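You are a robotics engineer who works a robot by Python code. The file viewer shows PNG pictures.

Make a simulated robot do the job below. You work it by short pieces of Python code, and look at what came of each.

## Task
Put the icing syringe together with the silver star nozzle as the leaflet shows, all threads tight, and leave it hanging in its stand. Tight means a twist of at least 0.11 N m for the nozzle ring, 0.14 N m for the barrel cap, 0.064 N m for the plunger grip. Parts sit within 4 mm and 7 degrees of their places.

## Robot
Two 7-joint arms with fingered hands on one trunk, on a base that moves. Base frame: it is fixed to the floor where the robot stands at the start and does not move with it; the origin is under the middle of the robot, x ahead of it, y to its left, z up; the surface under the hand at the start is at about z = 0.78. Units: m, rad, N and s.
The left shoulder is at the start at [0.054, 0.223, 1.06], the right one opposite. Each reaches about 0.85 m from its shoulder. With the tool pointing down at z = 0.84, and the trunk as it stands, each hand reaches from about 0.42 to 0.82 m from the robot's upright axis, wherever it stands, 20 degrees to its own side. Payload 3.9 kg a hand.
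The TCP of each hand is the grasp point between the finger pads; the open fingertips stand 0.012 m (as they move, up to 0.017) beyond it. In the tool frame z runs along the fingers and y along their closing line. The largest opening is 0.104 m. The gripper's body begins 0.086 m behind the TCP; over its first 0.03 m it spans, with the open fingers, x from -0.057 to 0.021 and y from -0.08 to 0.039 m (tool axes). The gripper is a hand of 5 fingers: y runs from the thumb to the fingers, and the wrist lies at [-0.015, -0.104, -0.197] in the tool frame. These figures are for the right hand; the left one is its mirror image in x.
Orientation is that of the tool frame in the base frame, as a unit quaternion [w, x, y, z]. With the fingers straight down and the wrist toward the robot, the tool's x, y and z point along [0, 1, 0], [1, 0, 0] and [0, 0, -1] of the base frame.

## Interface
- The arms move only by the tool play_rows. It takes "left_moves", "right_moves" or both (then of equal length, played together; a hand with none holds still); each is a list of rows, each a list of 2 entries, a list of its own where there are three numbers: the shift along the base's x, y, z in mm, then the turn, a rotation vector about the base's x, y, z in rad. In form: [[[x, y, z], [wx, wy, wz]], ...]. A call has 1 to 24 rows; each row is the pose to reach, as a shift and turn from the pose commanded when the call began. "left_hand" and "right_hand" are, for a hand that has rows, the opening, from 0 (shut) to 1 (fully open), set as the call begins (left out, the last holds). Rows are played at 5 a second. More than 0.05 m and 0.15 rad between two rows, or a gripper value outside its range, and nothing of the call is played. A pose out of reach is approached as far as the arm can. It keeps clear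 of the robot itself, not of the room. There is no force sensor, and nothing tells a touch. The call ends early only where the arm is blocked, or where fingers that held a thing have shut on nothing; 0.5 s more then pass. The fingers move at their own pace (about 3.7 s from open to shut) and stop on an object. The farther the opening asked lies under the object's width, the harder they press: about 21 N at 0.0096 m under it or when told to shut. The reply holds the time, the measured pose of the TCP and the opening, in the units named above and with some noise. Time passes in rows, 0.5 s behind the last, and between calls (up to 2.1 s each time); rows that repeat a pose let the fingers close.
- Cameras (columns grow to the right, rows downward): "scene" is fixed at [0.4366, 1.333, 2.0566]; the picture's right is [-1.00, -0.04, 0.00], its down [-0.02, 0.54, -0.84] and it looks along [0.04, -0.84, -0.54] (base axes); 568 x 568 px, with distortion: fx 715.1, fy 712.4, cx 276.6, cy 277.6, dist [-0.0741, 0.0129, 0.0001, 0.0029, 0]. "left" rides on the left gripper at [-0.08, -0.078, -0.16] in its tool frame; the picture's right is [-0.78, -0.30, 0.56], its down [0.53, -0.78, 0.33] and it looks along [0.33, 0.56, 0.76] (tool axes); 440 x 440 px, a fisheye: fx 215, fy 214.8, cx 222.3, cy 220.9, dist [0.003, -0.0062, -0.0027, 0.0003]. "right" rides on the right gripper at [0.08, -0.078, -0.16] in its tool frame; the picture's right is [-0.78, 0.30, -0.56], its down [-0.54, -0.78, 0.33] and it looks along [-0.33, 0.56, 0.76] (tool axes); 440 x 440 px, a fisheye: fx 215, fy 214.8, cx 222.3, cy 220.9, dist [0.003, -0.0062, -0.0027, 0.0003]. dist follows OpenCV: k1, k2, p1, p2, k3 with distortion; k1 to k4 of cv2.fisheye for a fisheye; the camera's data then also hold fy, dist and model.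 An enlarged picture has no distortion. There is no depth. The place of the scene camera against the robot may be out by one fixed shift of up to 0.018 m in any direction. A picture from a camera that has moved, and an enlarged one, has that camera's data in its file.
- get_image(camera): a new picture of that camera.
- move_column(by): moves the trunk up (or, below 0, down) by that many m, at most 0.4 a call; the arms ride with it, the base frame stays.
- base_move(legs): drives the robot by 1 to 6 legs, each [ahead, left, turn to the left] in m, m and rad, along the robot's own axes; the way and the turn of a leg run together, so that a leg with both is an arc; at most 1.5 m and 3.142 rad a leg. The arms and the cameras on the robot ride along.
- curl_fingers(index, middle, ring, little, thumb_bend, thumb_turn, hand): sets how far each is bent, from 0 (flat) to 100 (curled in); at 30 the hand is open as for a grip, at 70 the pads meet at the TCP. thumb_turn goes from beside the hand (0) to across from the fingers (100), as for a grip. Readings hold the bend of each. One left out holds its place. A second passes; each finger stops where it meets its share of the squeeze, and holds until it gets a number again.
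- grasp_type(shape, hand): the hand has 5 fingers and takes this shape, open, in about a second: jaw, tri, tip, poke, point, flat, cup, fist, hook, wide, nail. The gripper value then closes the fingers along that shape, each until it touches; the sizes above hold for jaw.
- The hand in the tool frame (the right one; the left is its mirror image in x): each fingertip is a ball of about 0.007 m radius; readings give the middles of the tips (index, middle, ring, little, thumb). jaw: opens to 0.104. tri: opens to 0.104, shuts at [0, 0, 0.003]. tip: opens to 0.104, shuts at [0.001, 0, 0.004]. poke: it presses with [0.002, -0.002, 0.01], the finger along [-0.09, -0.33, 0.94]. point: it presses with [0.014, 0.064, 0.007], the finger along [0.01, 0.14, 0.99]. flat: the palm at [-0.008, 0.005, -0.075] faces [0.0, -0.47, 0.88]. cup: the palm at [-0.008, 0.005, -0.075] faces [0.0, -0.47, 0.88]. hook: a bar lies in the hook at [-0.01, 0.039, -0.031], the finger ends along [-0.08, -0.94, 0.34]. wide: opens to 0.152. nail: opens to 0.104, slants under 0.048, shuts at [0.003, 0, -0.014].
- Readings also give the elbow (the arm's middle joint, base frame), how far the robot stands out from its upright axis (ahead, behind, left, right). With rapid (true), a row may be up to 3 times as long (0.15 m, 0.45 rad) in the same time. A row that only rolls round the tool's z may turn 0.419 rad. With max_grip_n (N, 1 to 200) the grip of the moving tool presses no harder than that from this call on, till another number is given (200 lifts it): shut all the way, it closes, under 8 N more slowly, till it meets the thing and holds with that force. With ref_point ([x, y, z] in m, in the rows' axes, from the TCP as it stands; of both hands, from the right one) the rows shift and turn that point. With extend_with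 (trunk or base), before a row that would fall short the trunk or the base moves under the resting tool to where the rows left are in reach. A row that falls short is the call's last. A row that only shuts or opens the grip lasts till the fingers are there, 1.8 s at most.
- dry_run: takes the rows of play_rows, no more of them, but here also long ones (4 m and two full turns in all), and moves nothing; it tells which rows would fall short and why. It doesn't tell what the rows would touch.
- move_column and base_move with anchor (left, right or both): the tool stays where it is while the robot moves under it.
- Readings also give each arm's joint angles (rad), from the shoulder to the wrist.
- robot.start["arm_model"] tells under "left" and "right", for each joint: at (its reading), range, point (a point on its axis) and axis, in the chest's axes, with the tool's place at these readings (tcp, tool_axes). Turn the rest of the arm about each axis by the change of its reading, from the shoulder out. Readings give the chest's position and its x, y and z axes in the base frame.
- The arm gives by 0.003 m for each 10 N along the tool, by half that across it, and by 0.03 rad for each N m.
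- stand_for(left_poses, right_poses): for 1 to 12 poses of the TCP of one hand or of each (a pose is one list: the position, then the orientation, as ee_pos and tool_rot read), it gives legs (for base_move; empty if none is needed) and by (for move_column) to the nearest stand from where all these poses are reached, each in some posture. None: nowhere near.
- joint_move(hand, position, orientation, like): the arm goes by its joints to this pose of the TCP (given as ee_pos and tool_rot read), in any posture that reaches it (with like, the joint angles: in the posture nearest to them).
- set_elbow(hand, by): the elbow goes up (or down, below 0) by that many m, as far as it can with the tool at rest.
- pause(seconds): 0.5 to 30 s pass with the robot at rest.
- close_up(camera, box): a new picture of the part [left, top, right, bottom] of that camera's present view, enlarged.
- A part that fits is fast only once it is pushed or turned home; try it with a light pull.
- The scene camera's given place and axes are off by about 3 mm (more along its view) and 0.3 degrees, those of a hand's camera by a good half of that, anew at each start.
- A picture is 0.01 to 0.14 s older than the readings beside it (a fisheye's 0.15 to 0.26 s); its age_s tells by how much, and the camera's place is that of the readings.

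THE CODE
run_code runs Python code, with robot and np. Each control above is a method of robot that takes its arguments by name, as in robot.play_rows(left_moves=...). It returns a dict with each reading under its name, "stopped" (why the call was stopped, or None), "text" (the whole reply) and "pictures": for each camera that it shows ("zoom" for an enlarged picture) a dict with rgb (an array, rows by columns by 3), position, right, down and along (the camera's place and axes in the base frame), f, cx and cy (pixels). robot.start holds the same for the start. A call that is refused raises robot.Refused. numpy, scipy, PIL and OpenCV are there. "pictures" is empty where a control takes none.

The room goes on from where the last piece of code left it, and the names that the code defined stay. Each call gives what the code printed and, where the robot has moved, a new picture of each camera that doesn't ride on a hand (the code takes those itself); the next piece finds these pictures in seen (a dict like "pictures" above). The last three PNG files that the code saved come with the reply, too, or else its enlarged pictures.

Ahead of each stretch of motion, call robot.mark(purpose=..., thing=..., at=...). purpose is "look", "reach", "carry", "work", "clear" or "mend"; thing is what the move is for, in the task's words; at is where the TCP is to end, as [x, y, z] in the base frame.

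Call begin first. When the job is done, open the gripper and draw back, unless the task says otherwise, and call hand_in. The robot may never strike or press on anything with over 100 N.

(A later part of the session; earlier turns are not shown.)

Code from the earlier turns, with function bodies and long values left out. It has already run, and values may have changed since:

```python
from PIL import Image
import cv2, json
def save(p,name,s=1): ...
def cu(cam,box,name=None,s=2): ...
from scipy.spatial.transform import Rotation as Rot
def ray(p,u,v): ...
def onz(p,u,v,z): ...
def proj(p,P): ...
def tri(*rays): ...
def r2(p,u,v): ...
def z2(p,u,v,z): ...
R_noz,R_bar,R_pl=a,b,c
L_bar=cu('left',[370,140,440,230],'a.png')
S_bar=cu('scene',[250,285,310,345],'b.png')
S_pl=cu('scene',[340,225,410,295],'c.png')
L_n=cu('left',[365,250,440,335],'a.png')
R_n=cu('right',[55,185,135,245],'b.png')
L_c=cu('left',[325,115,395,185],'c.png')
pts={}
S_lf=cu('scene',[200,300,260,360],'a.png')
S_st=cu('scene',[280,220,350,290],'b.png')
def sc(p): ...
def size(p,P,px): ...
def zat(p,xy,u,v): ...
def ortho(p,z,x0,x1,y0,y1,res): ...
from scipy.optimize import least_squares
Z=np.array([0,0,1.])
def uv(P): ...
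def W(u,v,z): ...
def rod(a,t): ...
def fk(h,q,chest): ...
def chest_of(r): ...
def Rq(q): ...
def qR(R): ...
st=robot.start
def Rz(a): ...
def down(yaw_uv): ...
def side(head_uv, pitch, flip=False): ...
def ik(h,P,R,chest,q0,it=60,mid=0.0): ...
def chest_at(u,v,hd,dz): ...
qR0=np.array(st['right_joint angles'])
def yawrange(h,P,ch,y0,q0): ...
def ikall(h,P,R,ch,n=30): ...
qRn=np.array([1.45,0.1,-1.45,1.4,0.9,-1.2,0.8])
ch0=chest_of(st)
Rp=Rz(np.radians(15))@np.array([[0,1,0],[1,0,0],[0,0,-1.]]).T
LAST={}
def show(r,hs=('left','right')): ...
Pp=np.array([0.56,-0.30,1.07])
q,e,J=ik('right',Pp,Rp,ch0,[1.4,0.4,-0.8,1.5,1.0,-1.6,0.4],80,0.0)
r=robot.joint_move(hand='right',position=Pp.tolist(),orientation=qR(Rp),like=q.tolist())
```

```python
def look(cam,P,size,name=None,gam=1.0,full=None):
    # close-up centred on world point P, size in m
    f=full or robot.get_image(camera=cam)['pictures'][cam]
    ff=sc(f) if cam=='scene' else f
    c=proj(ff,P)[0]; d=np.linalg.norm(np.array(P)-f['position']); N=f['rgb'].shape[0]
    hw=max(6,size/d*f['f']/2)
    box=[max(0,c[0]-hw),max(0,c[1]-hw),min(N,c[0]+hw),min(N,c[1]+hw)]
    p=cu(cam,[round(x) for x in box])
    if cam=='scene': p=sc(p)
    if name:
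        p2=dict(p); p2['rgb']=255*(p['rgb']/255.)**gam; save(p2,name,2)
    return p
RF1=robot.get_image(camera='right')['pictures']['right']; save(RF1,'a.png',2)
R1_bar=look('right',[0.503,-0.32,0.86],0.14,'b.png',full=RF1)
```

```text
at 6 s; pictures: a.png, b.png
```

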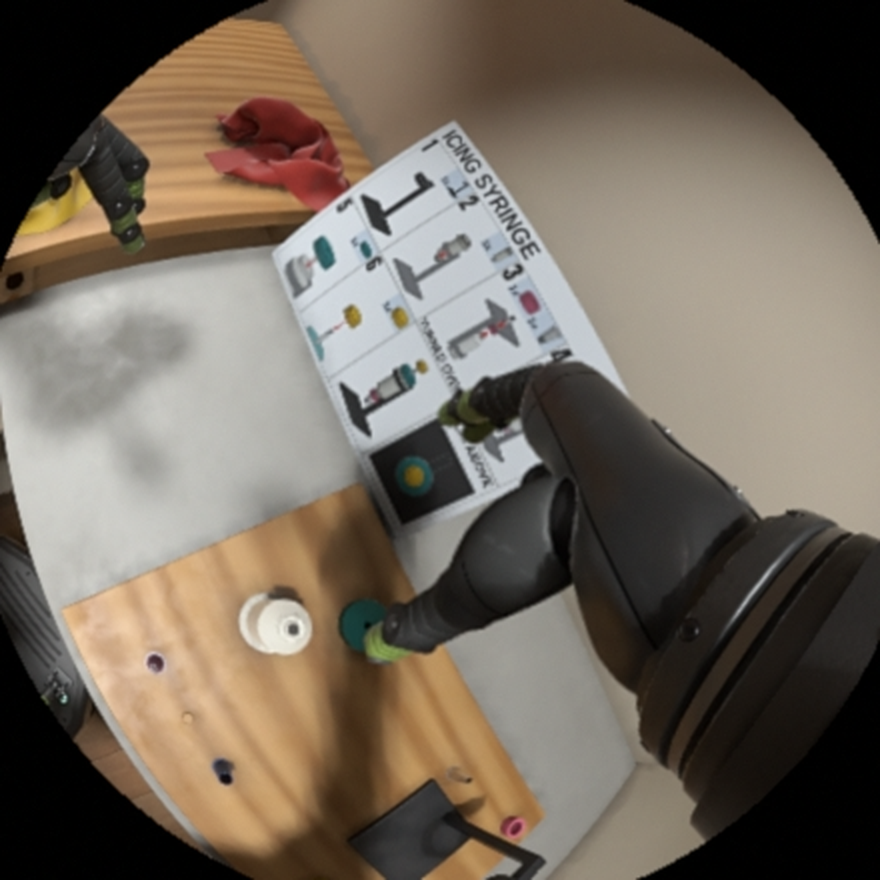

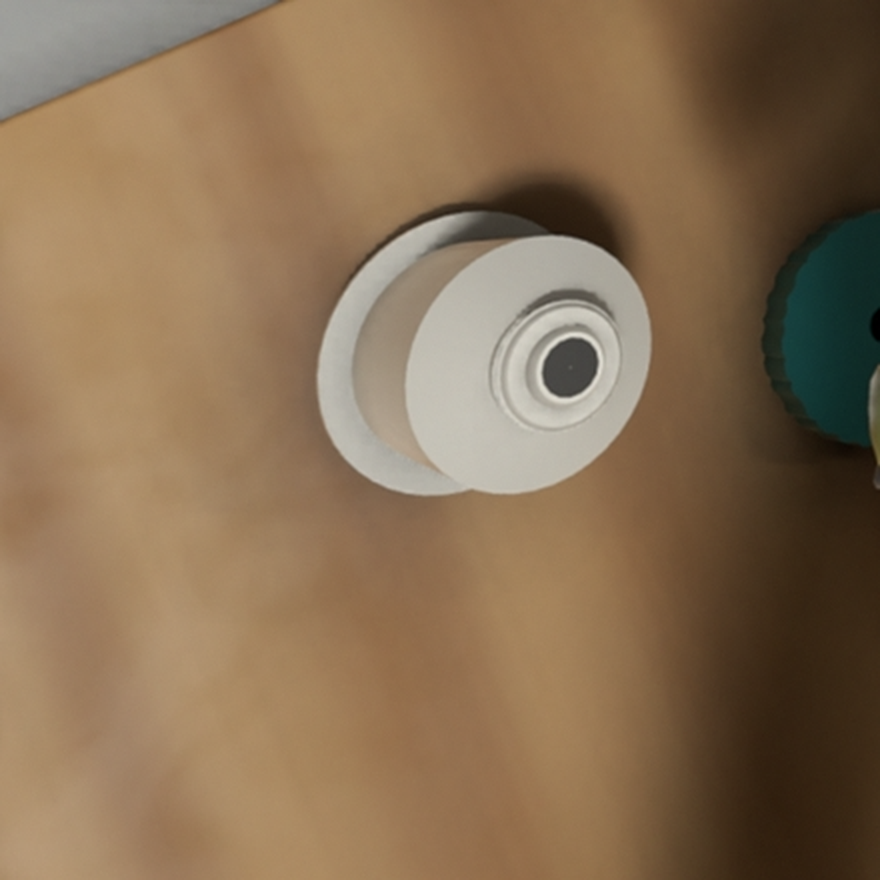

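```python
print(tri(r2(R_bar,412,280),r2(R1_bar,570,367)),tri(r2(L_bar,420,459),r2(R1_bar,570,367)))
R1_noz=cu('right',[212,370,248,406],'a.png')
R1_ring=cu('right',[240,396,276,432],'b.png')
R1_lf=cu('right',[215,125,295,205],'c.png')
```

```text
(array([ 0.5026, -0.3189,  0.9072]), [np.float64(6.335375755857775e-05), np.float64(6.335375755852286e-05)]) (array([ 0.5017, -0.3167,  0.9162]), [np.float64(0.00014981387616539026), np.float64(0.00014981387616548651)])
at 6 s; pictures: a.png, b.png, c.png
```

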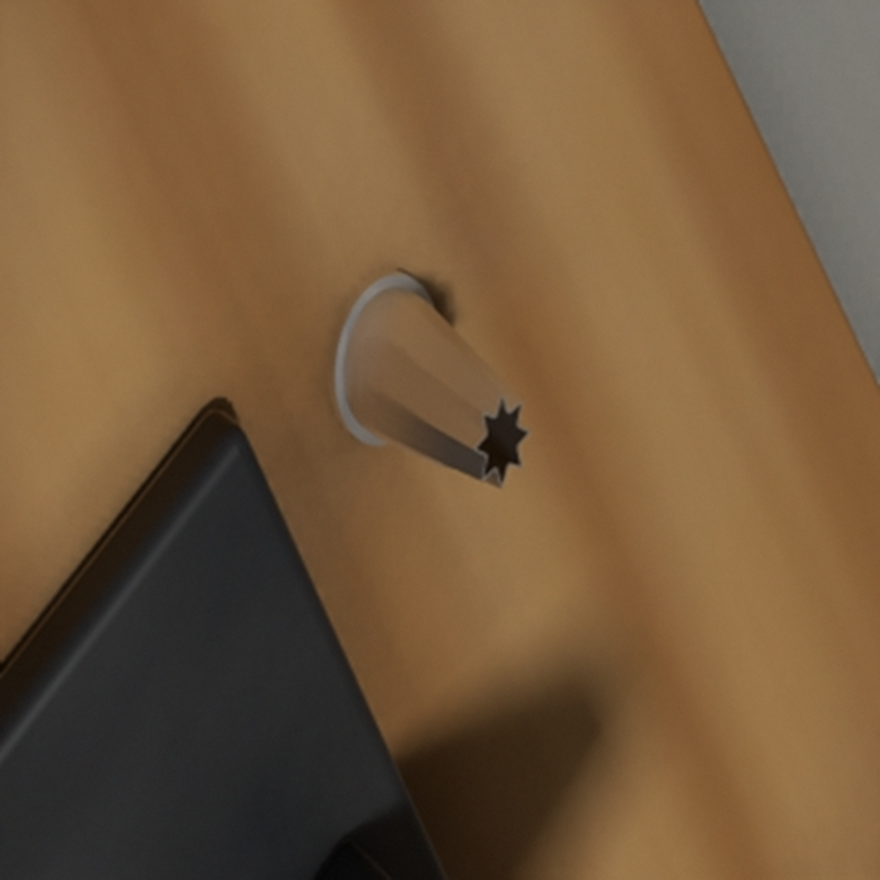

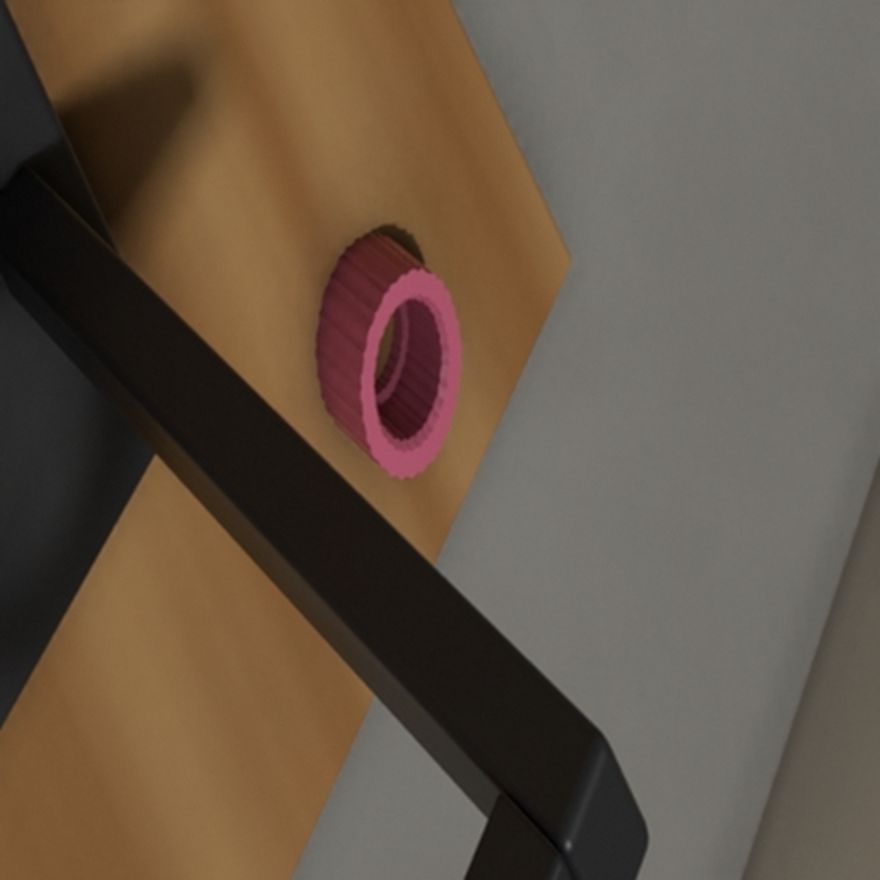

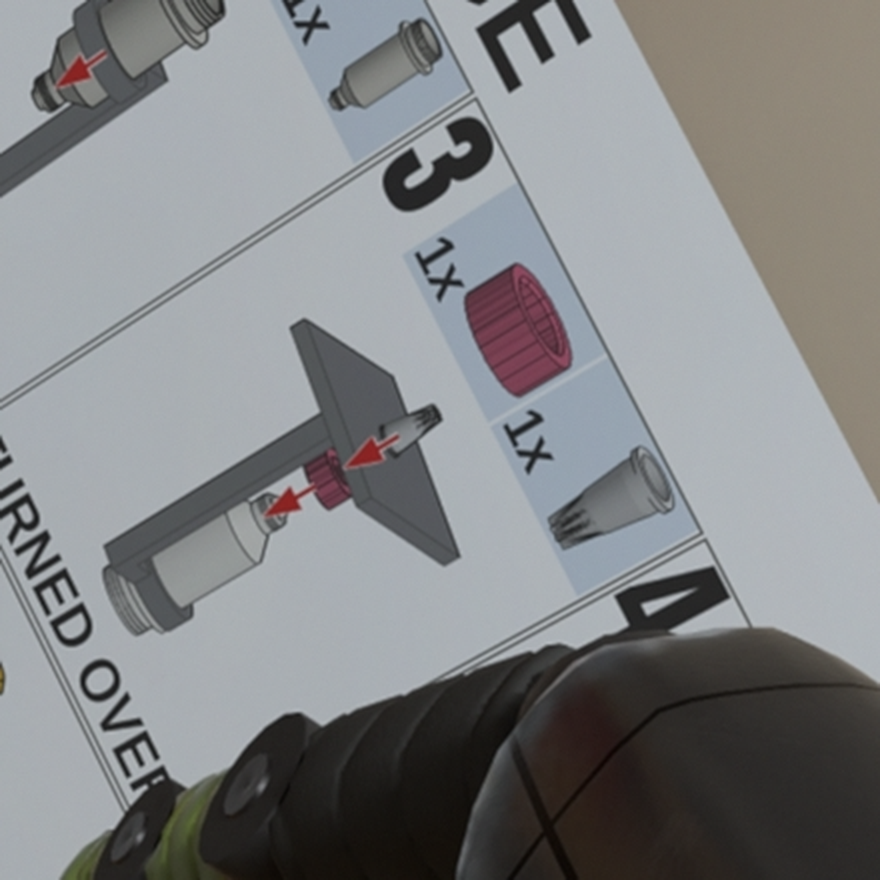

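```python
robot.mark(purpose='reach',thing='silver star nozzle',at=[float(x) for x in W(0.55,-0.307,1.04)])
r=robot.base_move(legs=[[0.078,-0.117,-0.646]]); show(r); print(r['robot x, y, heading'],uv(r['robot x, y, heading'][:2]),r['chest position'])
RF2=robot.get_image(camera='right')['pictures']['right']; save(RF2,'a.png',2)
LF2=robot.get_image(camera='left')['pictures']['left']; save(LF2,'b.png',2)
```

```text
t 8.8 stopped None
left uv [ 0.5512 -0.3014  1.0393] z [ 0.001  0.004 -1.   ] y [ 0.97  -0.244  0.   ] w 0.1019 q [1.798, 0.019, -1.08, 1.578, 0.946, -1.974, 1.281] elb [0.505 0.007 1.094] bend [31.0, 30.0, 95.0, 96.0, 30.0, 97.0]
right uv [ 0.5553 -0.5372  1.0703] z [-0.004  0.005 -1.   ] y [ 1.     0.019 -0.004] w 0.102 q [1.888, 0.963, -1.124, 1.58, 1.447, -1.546, 0.34] elb [ 0.211 -0.639  1.105] bend [31.0, 30.0, 95.0, 96.0, 30.0, 97.0]
[0.0354, -0.135, -0.63] [ 0.0834 -0.1119  0.    ] [0.0502, -0.1451, 1.0655]
at 9 s; pictures: scene, a.png, b.png
```

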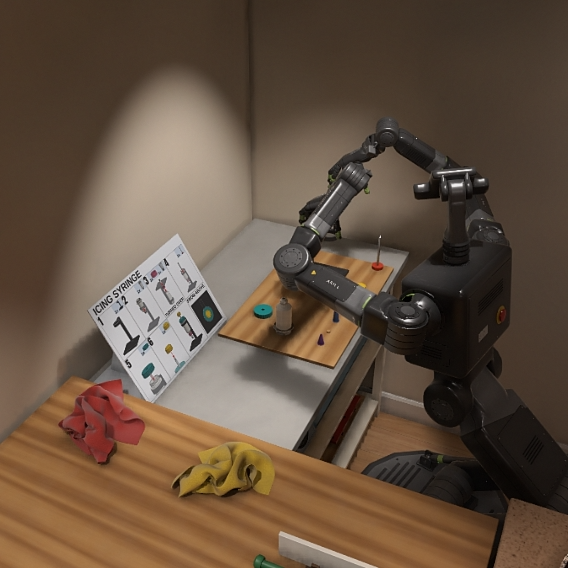

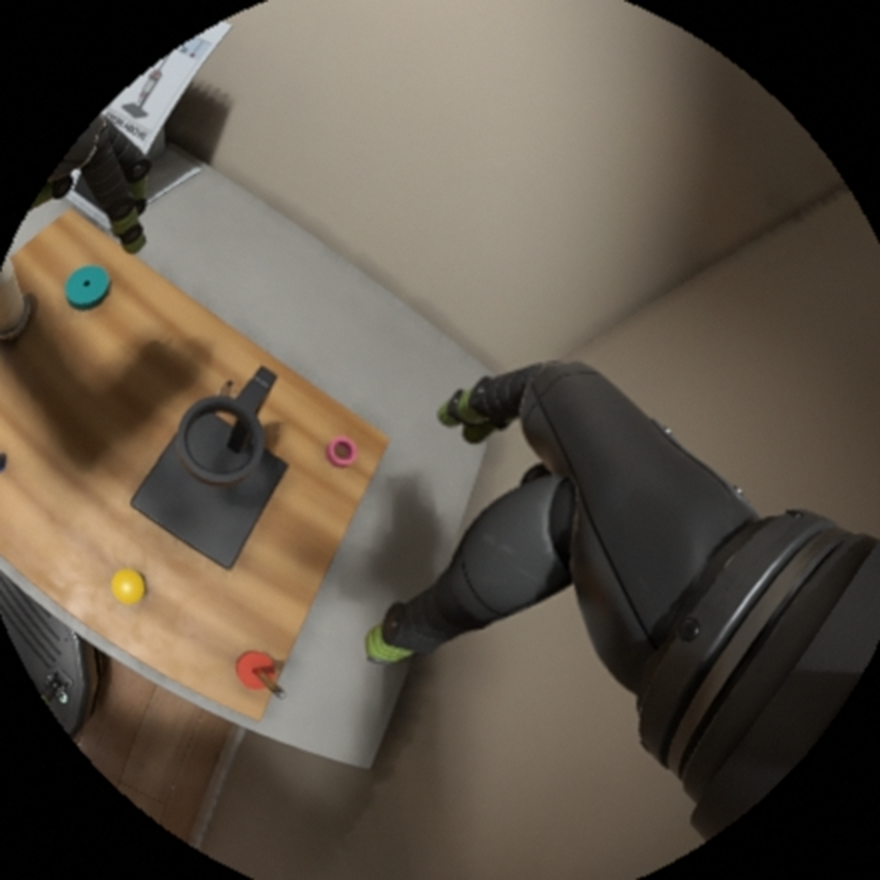

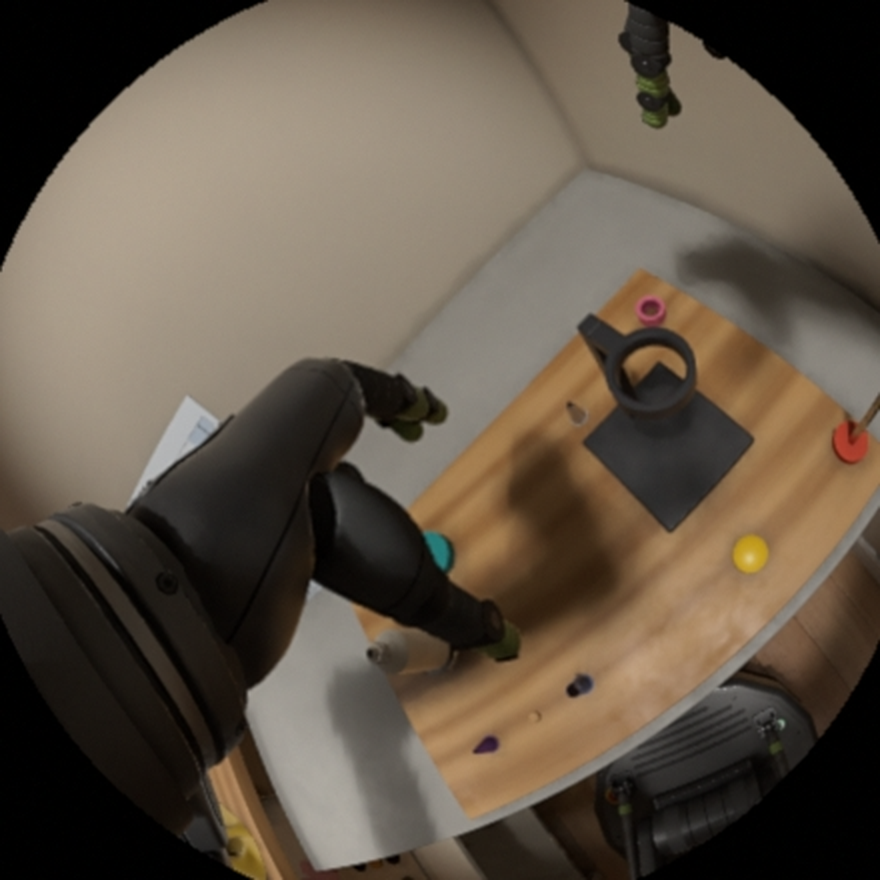

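```python
L2_noz=cu('left',[270,188,306,224],'a.png')
R2_ring=cu('right',[153,208,189,244],'b.png')
R2_st=cu('right',[78,176,150,248]); 
def saveg(p,name,gam=.6,s=2):
    p2=dict(p); p2['rgb']=255*(p['rgb']/255.)**gam; save(p2,name,s)
saveg(R2_st,'c.png')
L2_st=cu('left',[282,145,356,219]); L2_ring=cu('left',[307,137,343,173])
```

```text
at 9 s; pictures: a.png, b.png, c.png
```

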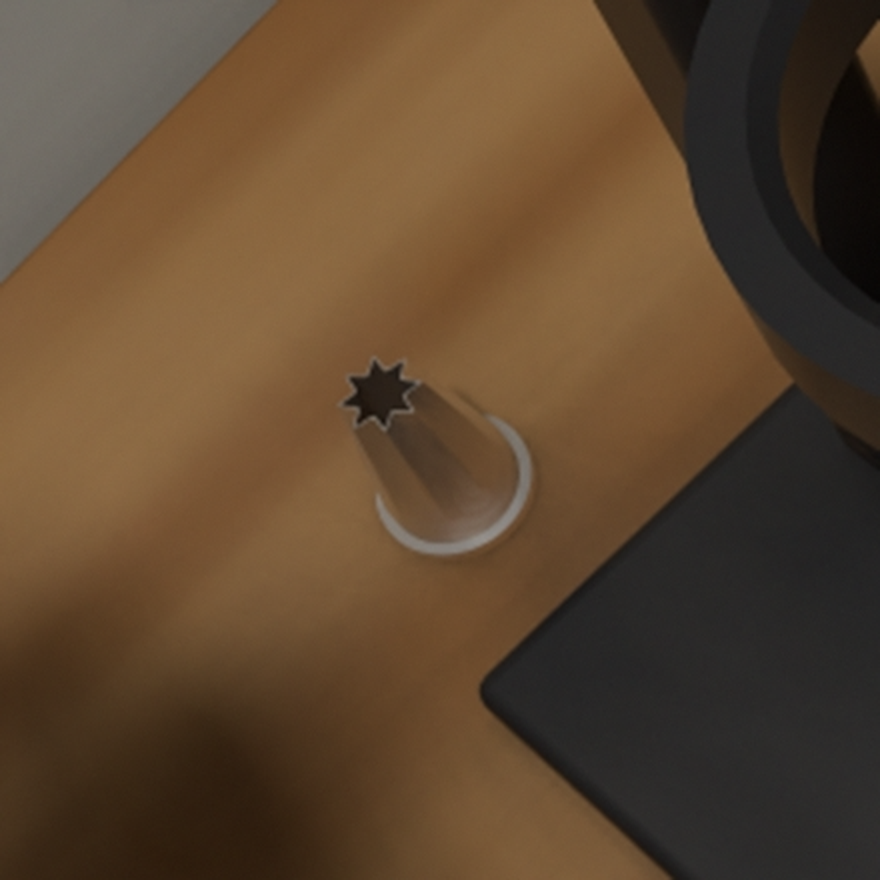

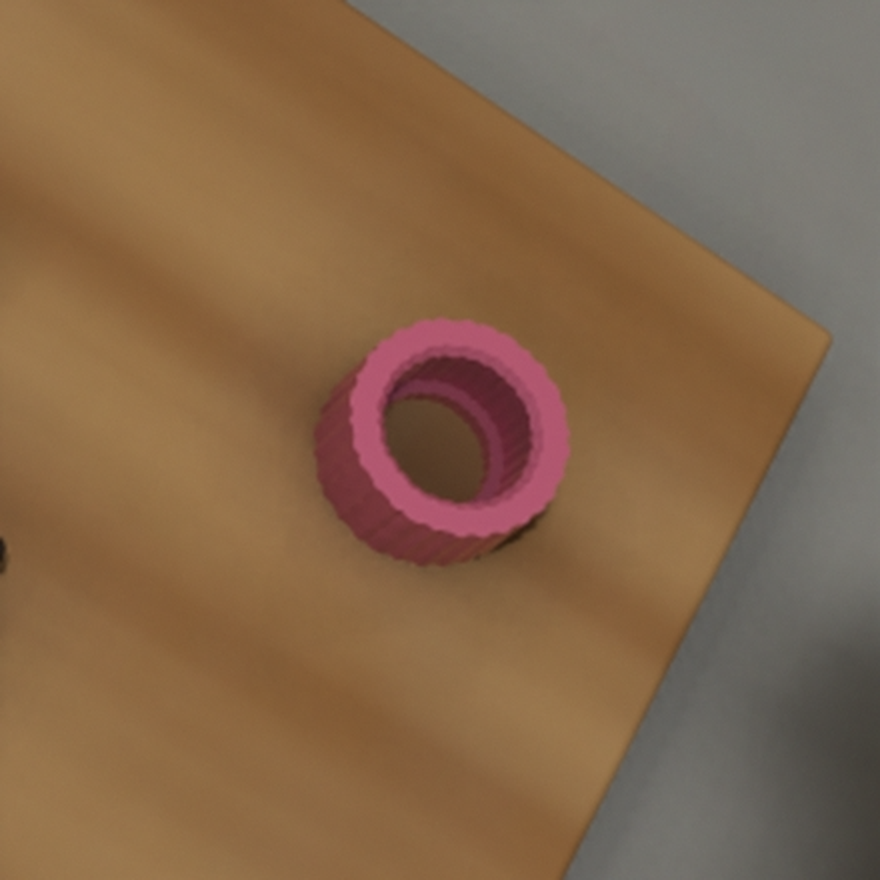

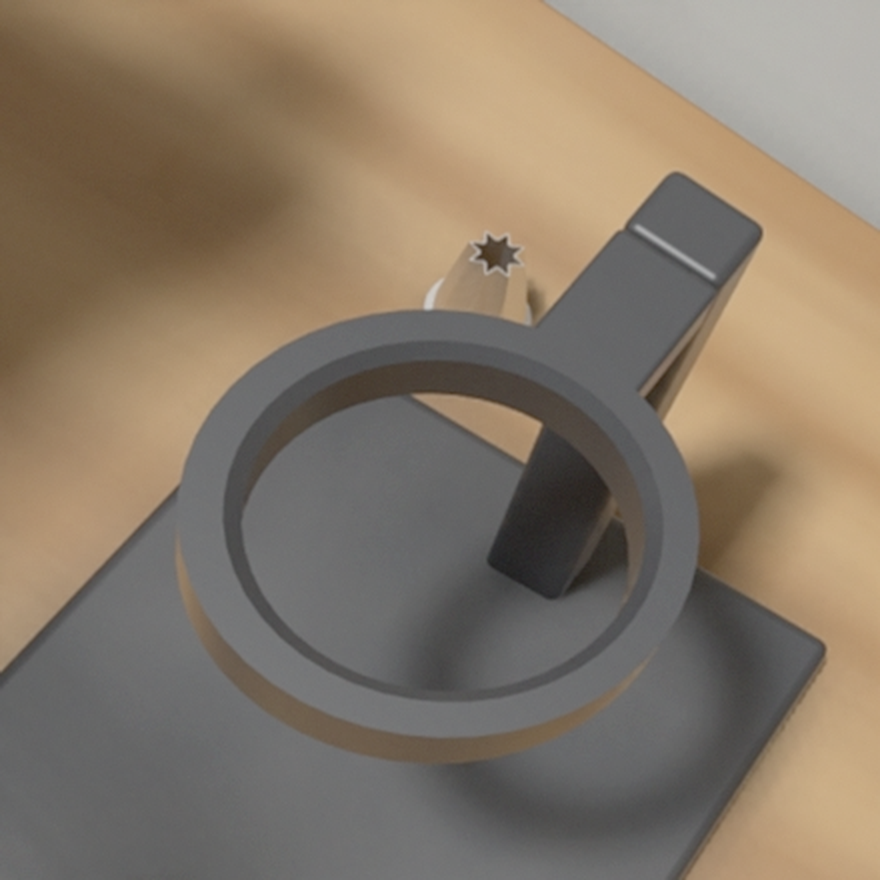

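```python
saveg(L2_st,'a.png'); saveg(L2_ring,'b.png',.8); R2_pl=cu('right',[112,318,148,354],'c.png')
```

```text
at 9 s; pictures: a.png, b.png, c.png
```

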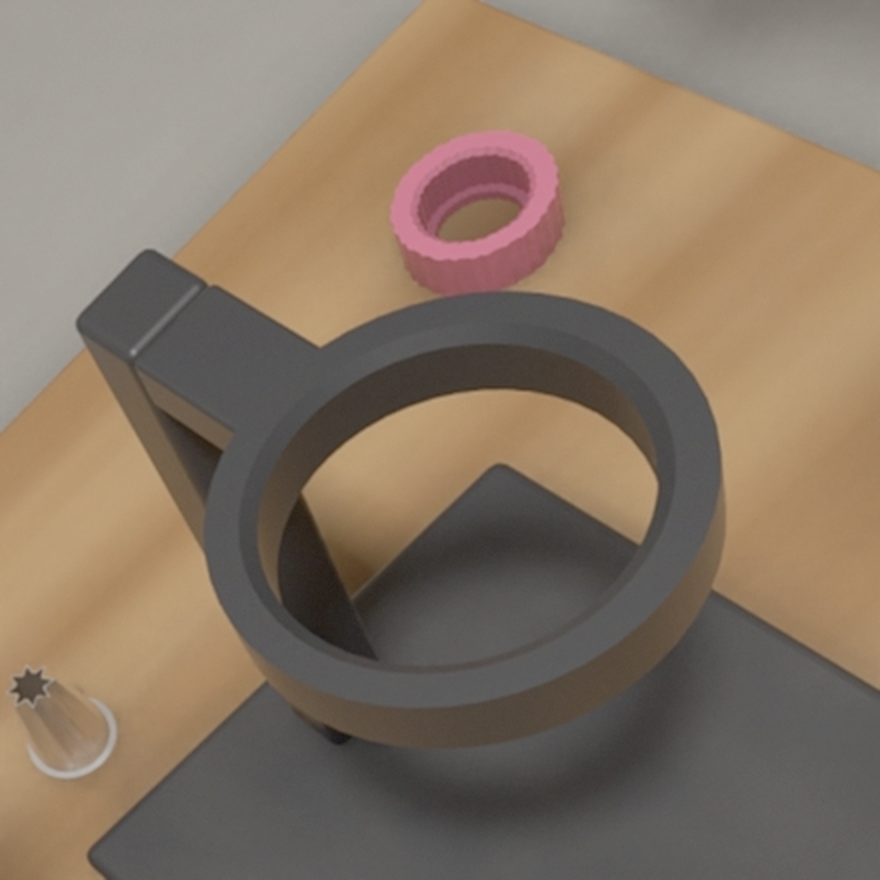

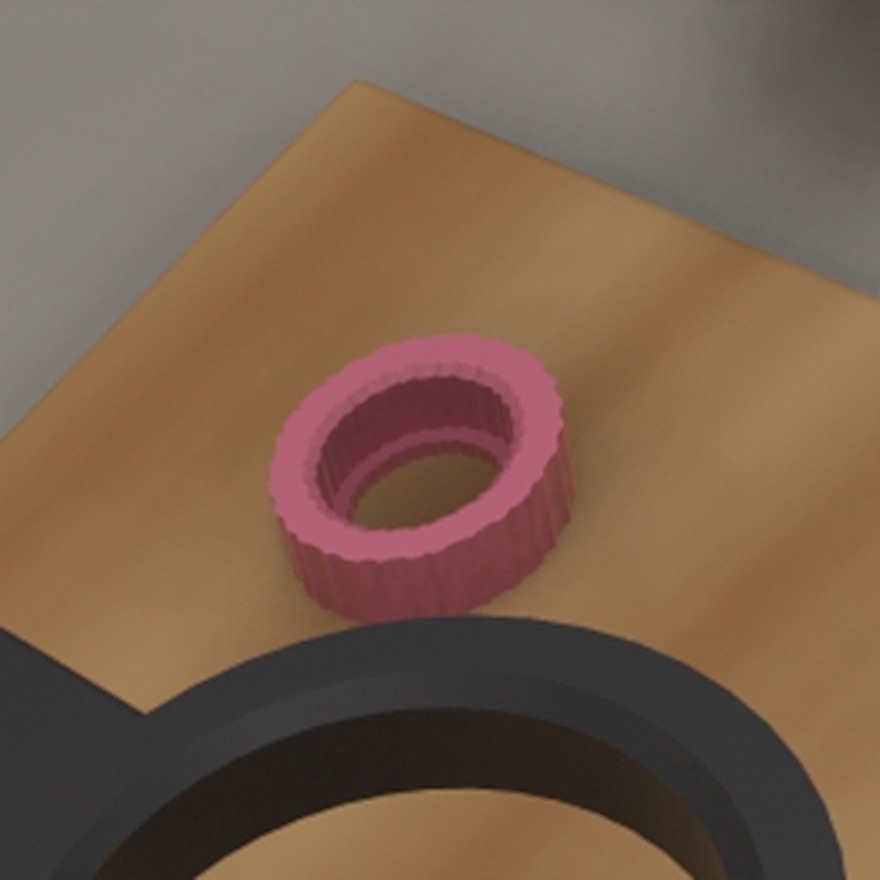

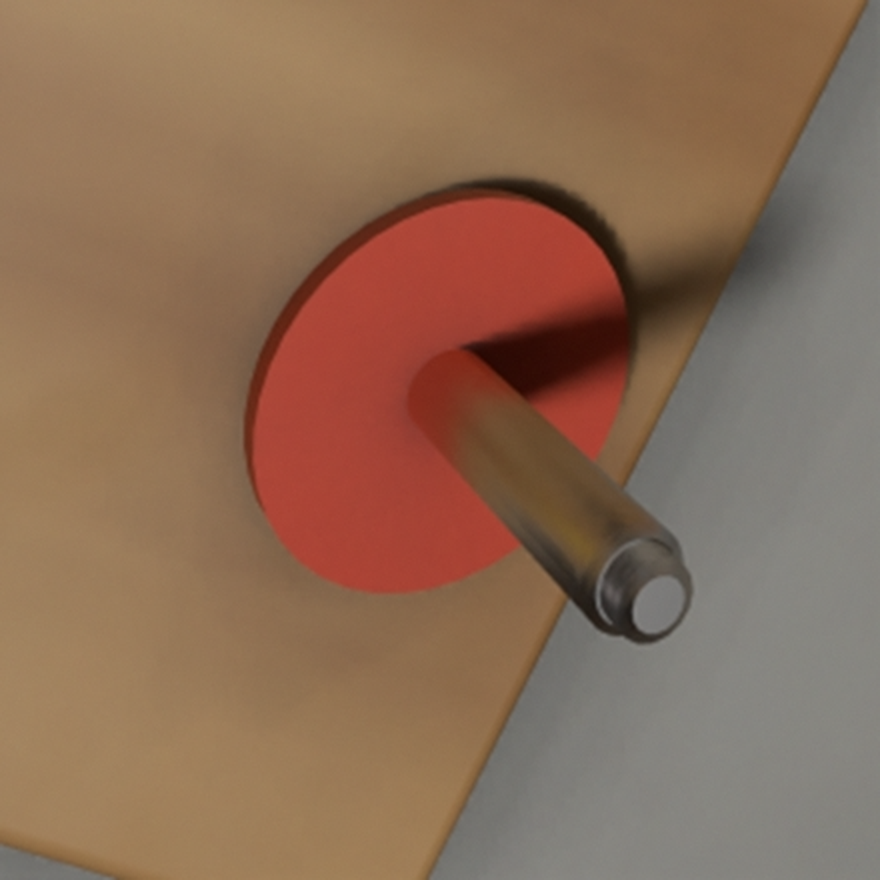

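```python
def mosaic(ps,name,gam=.8):
    ims=[cv2.resize((255*(p['rgb']/255.)**gam).astype(np.uint8),(440,440),interpolation=cv2.INTER_AREA) for p in ps]
    while len(ims)%3: ims.append(np.zeros_like(ims[0]))
    Image.fromarray(np.vstack([np.hstack(ims[i:i+3]) for i in range(0,len(ims),3)])).save(name)
L2_tip=look('left',[0.5026,-0.319,0.908],0.05,full=LF2); L2_pur=look('left',pts['purple'][0],0.06,full=LF2); L2_peg=look('left',pts['peg'][0],0.06,full=LF2)
R2_cap=look('right',[0.5677,-0.4023,0.8095],0.09,full=RF2); R2_grip=look('right',[0.268,-0.547,0.807],0.06,full=RF2); L2_grip=look('left',[0.268,-0.547,0.807],0.06,full=LF2)
mosaic([L2_tip,L2_pur,L2_peg,R2_cap,R2_grip,L2_grip],'a.png')
S2=cu('scene',[248,270,348,370],'b.png')
for i in range(3):
    p=robot.get_image(camera='right'); print(p['pictures']['right']['position'],p['pictures']['right']['along'],list(p.keys()))
```

```text
[ 0.2702 -0.6067  1.2318] [ 0.3968 -0.5083 -0.7643] ['stopped', 'text', 'taken', 'pictures']
[ 0.2702 -0.6067  1.2318] [ 0.3968 -0.5083 -0.7643] ['stopped', 'text', 'taken', 'pictures']
[ 0.2702 -0.6067  1.2318] [ 0.3968 -0.5083 -0.7643] ['stopped', 'text', 'taken', 'pictures']
at 9 s; pictures: a.png, b.png
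```

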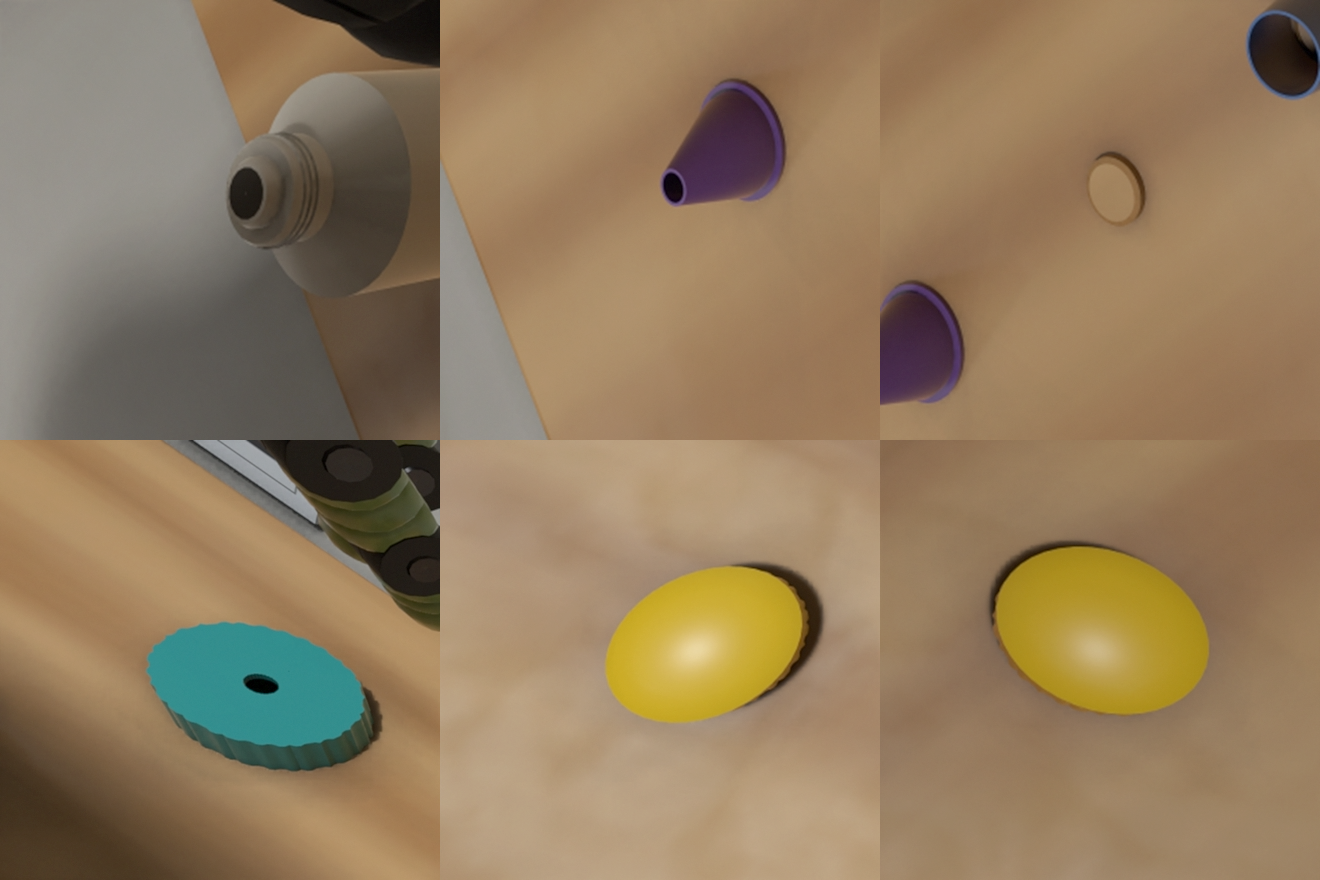

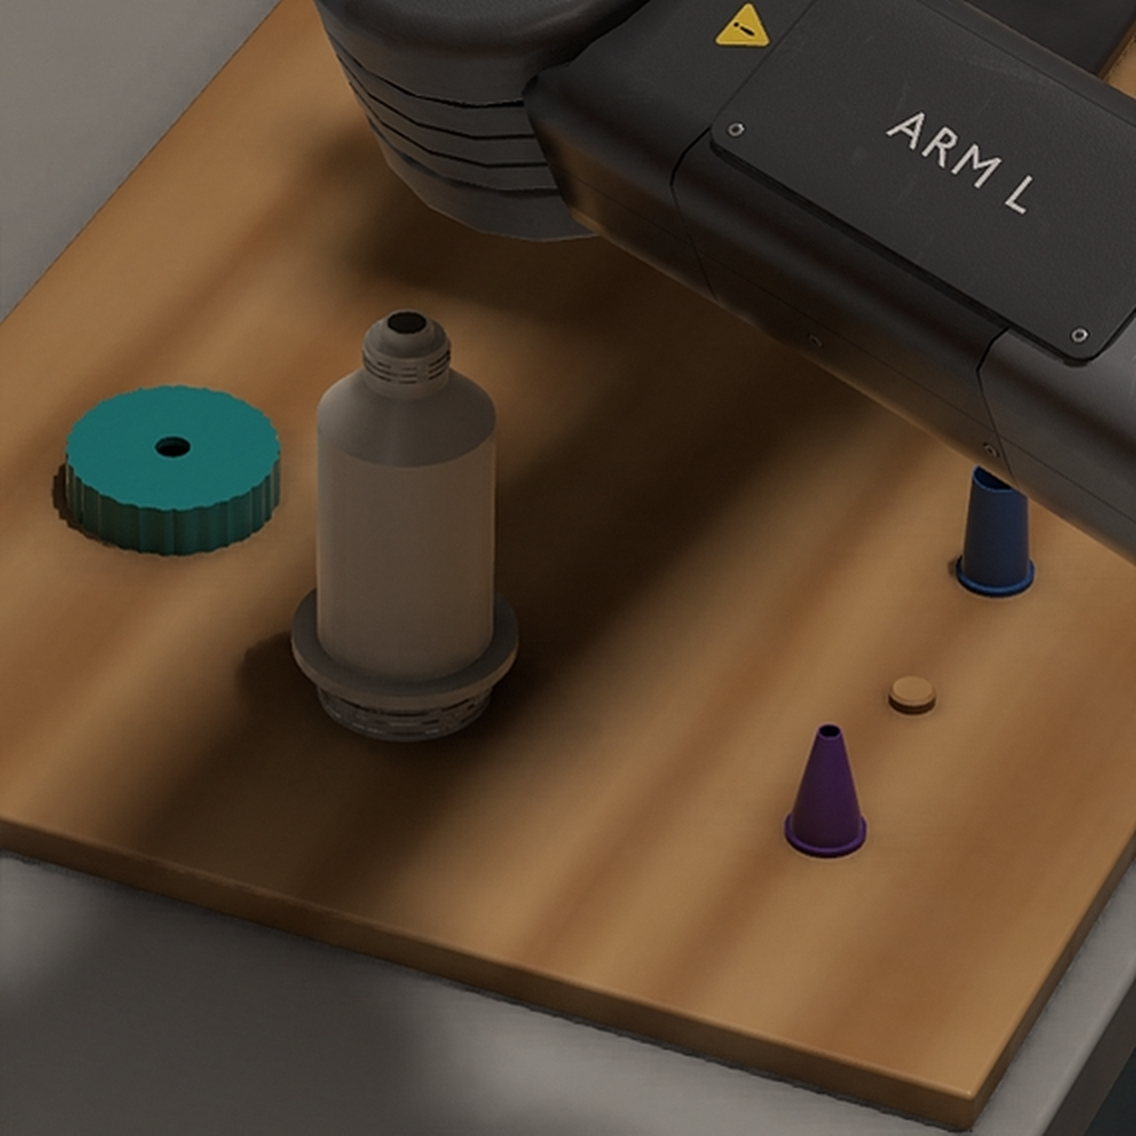

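```python
OBS=[]  # (point, cam, view, pic, u, v)
def ob(n,cam,view,p,u,v,s=2): OBS.append((n,cam,view,p,(u+.5)/s-.5,(v+.5)/s-.5))
for n,p,u,v in [('tip',R_bar,412,280),('cap',R_bar,648,501),('pur',R_noz,294,148),('peg',R_noz,464,423),('blue',R_noz,685,617),('rod',R_pl,602,667),('c1',R_n,220,357),('c2',R_bar,495,14),('c4',R_pl,398,733)]: ob(n,'right','R0',p,u,v)
for n,p,u,v in [('tip',L_bar,420,459),('cap',L_bar,396,341),('pur',L_n,513,84),('peg',L_n,667,85),('c1',L_n,350,208),('c2',L_c,160,534)]: ob(n,'left','L0',p,u,v)
for n,p,u,v in [('tip',R1_bar,570,367),('noz',R1_noz,503,442),('ring',R1_ring,412,374),('c3',R1_ring,571,259)]: ob(n,'right','R1',p,u,v)
for n,p,u,v in [('noz',R2_st,497,255),('ring',R2_ring,461,427),('rod',R2_pl,659,604),('c3',R2_ring,833,336),('post',R2_st,695,227)]: ob(n,'right','R2',p,u,v)
ob('cap','right','R2',R2_cap,261,243.5,1);ob('grip','right','R2',R2_grip,265,204,1)
for n,p,u,v in [('noz',L2_noz,380,393),('ring',L2_ring,416,447),('c3',L2_ring,358,79),('post',L2_st,141,303)]: ob(n,'left','L2',p,u,v)
for n,p,u,v in [('tip',L2_tip,246,193.5),('pur',L2_pur,233.5,187),('peg',L2_peg,233,190),('blue',L2_peg,404,54),('grip',L2_grip,222,190)]: ob(n,'left','L2',p,u,v,1)
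for n,p,u,v in [('tip',S_bar,637,252),('cap',S2,172,447),('pur',S2,829,731),('peg',S2,912,689),('c1',S2,972,1099),('c2',S_lf,338,627),('c3',S_st,236,405),('c4',S_pl,870,692),('rod',S_pl,650,168)]: ob(n,'scene','S',p,u,v)
CAL={c:np.zeros(6) for c in ('left','right','scene')}
def applyc(p,x):
    R=np.stack([p['right'],p['down'],p['along']],1); q=dict(p)
    q['position']=np.array(p['position'])+R@x[:3]; R=R@Rot.from_rotvec(x[3:]).as_matrix()
    q['right'],q['down'],q['along']=R.T; return q
def bundle(verbose=True):
    names=sorted({o[0] for o in OBS}); views=sorted({o[2] for o in OBS}-{'S'}); cams=['left','right','scene']
    P0=np.array([tri(*[ray(o[3],o[4],o[5]) for o in OBS if o[0]==n])[0] for n in names])
    def un(x): return x[:18].reshape(3,6),x[18:18+6*len(views)].reshape(-1,6),x[18+6*len(views):].reshape(-1,3)
    def res(x,det=False):
        C,Vw,P=un(x); r=[]; dd=[]
        for n,c,vw,p,u,v in OBS:
            xx=C[cams.index(c)]+(Vw[views.index(vw)] if vw!='S' else 0)
            q=applyc(p,xx); Pn=P[names.index(n)]
            e=(proj(q,Pn)[0]-[u,v]); r+=list(e/(1.5 if n[0]=='c' and n[1].isdigit() else 0.7)); dd.append((n,vw,e.round(1)))
        for i in range(2): r+=list(C[i]/[.0015,.0015,.002,.003,.003,.003])
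        r+=list(C[2]/[.01,.01,.01,.005,.005,.005])
        r+=list((Vw/[.0003,.0003,.0003,.0007,.0007,.0007]).ravel())
        cz=[P[names.index(k)][2] for k in ('c1','c2','c3','c4')]; r+=list((np.array(cz)-np.mean(cz))/.0005)
        return dd if det else np.array(r)
    s=least_squares(res,np.r_[np.zeros(18+6*len(views)),P0.ravel()],x_scale=1e-3)
    C,Vw,P=un(s.x); sd=un(np.sqrt(np.diag(np.linalg.inv(s.jac.T@s.jac))))
    for i,c in enumerate(cams): CAL[c]=C[i]; print(c,C[i]*1e3,sd[0][i]*1e3)
    print('cost',s.cost,len(OBS))
    if verbose:
        for i,vw in enumerate(views): print(vw,(Vw[i]*1e3).round(2))
        for i,n in enumerate(names): print(n,uv(P[i]),(sd[2][i]*1e3).round(1))
        print([d for d in res(s.x,True) if np.abs(d[2]).max()>1])
    return dict(zip(names,P))
PT=bundle()
```

```text
left [-0.9254  1.1636  0.2832 -2.4148  1.5286  1.5589] [1.0079 0.9611 1.2839 1.6529 1.6353 1.2238]
right [ 0.4378  1.5666 -0.3383 -1.4344  1.3816 -0.489 ] [1.0055 0.9434 1.2767 1.3501 1.514  1.1795]
scene [ -9.3222   3.8174 -14.026   -1.6617  -1.6407   0.5947] [3.5636 3.5182 3.9671 1.5803 1.7022 1.6525]
cost 13.257117355946654 44
L0 [ 0.24  0.2  -0.11 -0.11  0.51  0.42]
L2 [-0.28 -0.15  0.12 -0.02 -0.42 -0.33]
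R0 [ 0.06  0.07 -0.03 -0.17  0.09 -0.19]
R1 [ 0.09 -0.23  0.12  0.27  0.31  0.16]
R2 [-0.13  0.23 -0.1  -0.18 -0.33  0.  ]
blue [ 0.4645 -0.2194  0.8223] [1.  0.9 1.7]
c1 [ 0.3955 -0.0191  0.7886] [1.1 1.  1.7]
c2 [ 0.7561 -0.0197  0.7889] [1.6 1.3 1.7]
c3 [ 0.7552 -0.5815  0.7885] [1.5 1.6 1.7]
c4 [ 0.3943 -0.5811  0.7886] [1.2 1.9 1.7]
cap [ 0.6778 -0.1624  0.8053] [1.3 1.1 1.6]
grip [ 0.4524 -0.4106  0.8031] [1.  1.  2.1]
noz [ 0.6768 -0.3899  0.8222] [1.3 1.2 1.6]
peg [ 0.4648 -0.1591  0.7937] [1.  0.9 1.6]
post [ 0.6317 -0.4313  0.9567] [1.3 1.1 1.8]
pur [ 0.4647 -0.0986  0.8227] [1.1 0.9 1.6]
ring [ 0.6965 -0.534   0.805 ] [1.4 1.4 1.7]
rod [ 0.4433 -0.5548  0.9149] [1.  1.1 1.6]
tip [ 0.586  -0.1095  0.9055] [1.2 1.  1.5]
[]
at 9 s; pictures: none, as the robot has not moved
```

```python
ZB=0.7886
def C(p,cam): return applyc(p,CAL[cam])
def look(cam,P,size,full=None):
    f=full or robot.get_image(camera=cam)['pictures'][cam]
    c=proj(C(f,cam),P)[0]; d=np.linalg.norm(np.array(P)-f['position']); N=f['rgb'].shape[0]
    hw=max(6,size/d*f['f']/2)
    box=[max(0,c[0]-hw),max(0,c[1]-hw),min(N,c[0]+hw),min(N,c[1]+hw)]
    p=cu(cam,[round(x) for x in box]); q=C(p,cam); q['raw']=p; return q
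def circ(c,a,r,n=90):
    a=np.array(a,float); a/=np.linalg.norm(a); e=np.cross(a,[1,0,0] if abs(a[0])<.9 else [0,1,0]); e/=np.linalg.norm(e); f=np.cross(a,e)
    t=np.linspace(0,2*np.pi,n,endpoint=False); return np.array(c)+r*(np.outer(np.cos(t),e)+np.outer(np.sin(t),f))
def overlay(p,items,name=None,gam=.7,s=2,pts=()):
    im=cv2.resize((255*(p['rgb']/255.)**gam).astype(np.uint8),None,fx=s,fy=s,interpolation=cv2.INTER_CUBIC)
    cols=[(0,255,0),(0,160,255),(255,255,0),(255,0,0)]
    for k,(c,a,prof) in enumerate(items):
        for h,r in prof:
            for x,y in (proj(p,circ(np.array(c)+h*np.array(a),a,r,60))+.5)*s-.5:
                if abs(x)<5000 and abs(y)<5000: cv2.circle(im,(int(round(x)),int(round(y))),1,cols[k%4],-1)
    for P in pts:
        x,y=(proj(p,P)[0]+.5)*s-.5; cv2.drawMarker(im,(int(round(x)),int(round(y))),(255,0,0),cv2.MARKER_CROSS,14,1)
    if name: Image.fromarray(im).save(name)
    return im
def fitcirc(obs,c0,r0,a=Z,fixr=False,fixz=None,freea=False):
    # obs: list of (pic,[(u,v)...]) in 2x pixels
    a=np.array(a,float); e=np.cross(a,[1,0,0] if abs(a[0])<.9 else [0,1,0]); e/=np.linalg.norm(e); f=np.cross(a,e)
    def res(x):
        aa=a+x[4]*e+x[5]*f; aa/=np.linalg.norm(aa); r=[]
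        for p,L in obs:
            for u,v in L:
                o,d=r2(p,u,v); P=o+d*((x[:3]-o)@aa)/(d@aa); r.append((np.linalg.norm(P-x[:3])-x[3])*1e3)
        if fixr: r.append((x[3]-r0)*1e5)
        if fixz is not None: r.append((x[2]-fixz)*1e5)
        r+=list(x[4:]*(0.01 if freea else 1e3))
        return r
    s=least_squares(res,np.r_[c0,r0,0,0],x_scale=[1e-3]*4+[1e-2]*2); aa=a+s.x[4]*e+s.x[5]*f
    return s.x[:3],s.x[3],aa/np.linalg.norm(aa),np.abs(s.fun).max()
cR,cL=C(R2_st,'right'),C(L2_st,'left')
c,r,a_,e=fitcirc([(cR,[(178,520),(440,309),(699,525),(440,738),(250,374),(640,395)]),(cL,[(204,530),(500,292),(723,480),(440,707),(320,348),(235,432)])],W(.567,-.431,.956),.03); print(uv(c),r,e)
STAND=c
PROF_ST=[(0,r),(0,0.026),(-0.002,0.024),(-0.012,0.024),(-0.012,r)]
PROF_RING=[(0,.016),(0,.0112),(-.016,.016),(-.0135,.009)]
PROF_NOZ=[(0,.0048),(-.0325,.0083),(-.0325,.010)]
PROF_BAR=[(0,.005),(-.001,.0067),(-.006,.0067),(-.007,.011),(-.016,.0105),(-.028,.0225),(-.096,.0225),(-.096,.029),(-.100,.029),(-.116,.0228)]
overlay(cL,[(STAND,Z,PROF_ST),(PT['ring'],Z,PROF_RING),(PT['noz'],Z,PROF_NOZ)],'a.png')
overlay(C(S_bar,'scene'),[(PT['tip'],Z,PROF_BAR),(PT['cap'],Z,[(0,.028),(-.016,.028)])],'b.png')
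i1=overlay(C(L2_noz,'left'),[(PT['noz'],Z,PROF_NOZ)]); i2=overlay(C(L2_ring,'left'),[(PT['ring'],Z,PROF_RING)])
Image.fromarray(np.hstack([i1[250:700,220:650],i2[250:700,220:650]])).resize((1290,675)).save('c.png')
```

```text
[ 0.5753 -0.4316  0.9553] 0.030328264036727032 0.8974776814134402
at 9 s; pictures: a.png, b.png, c.png
```

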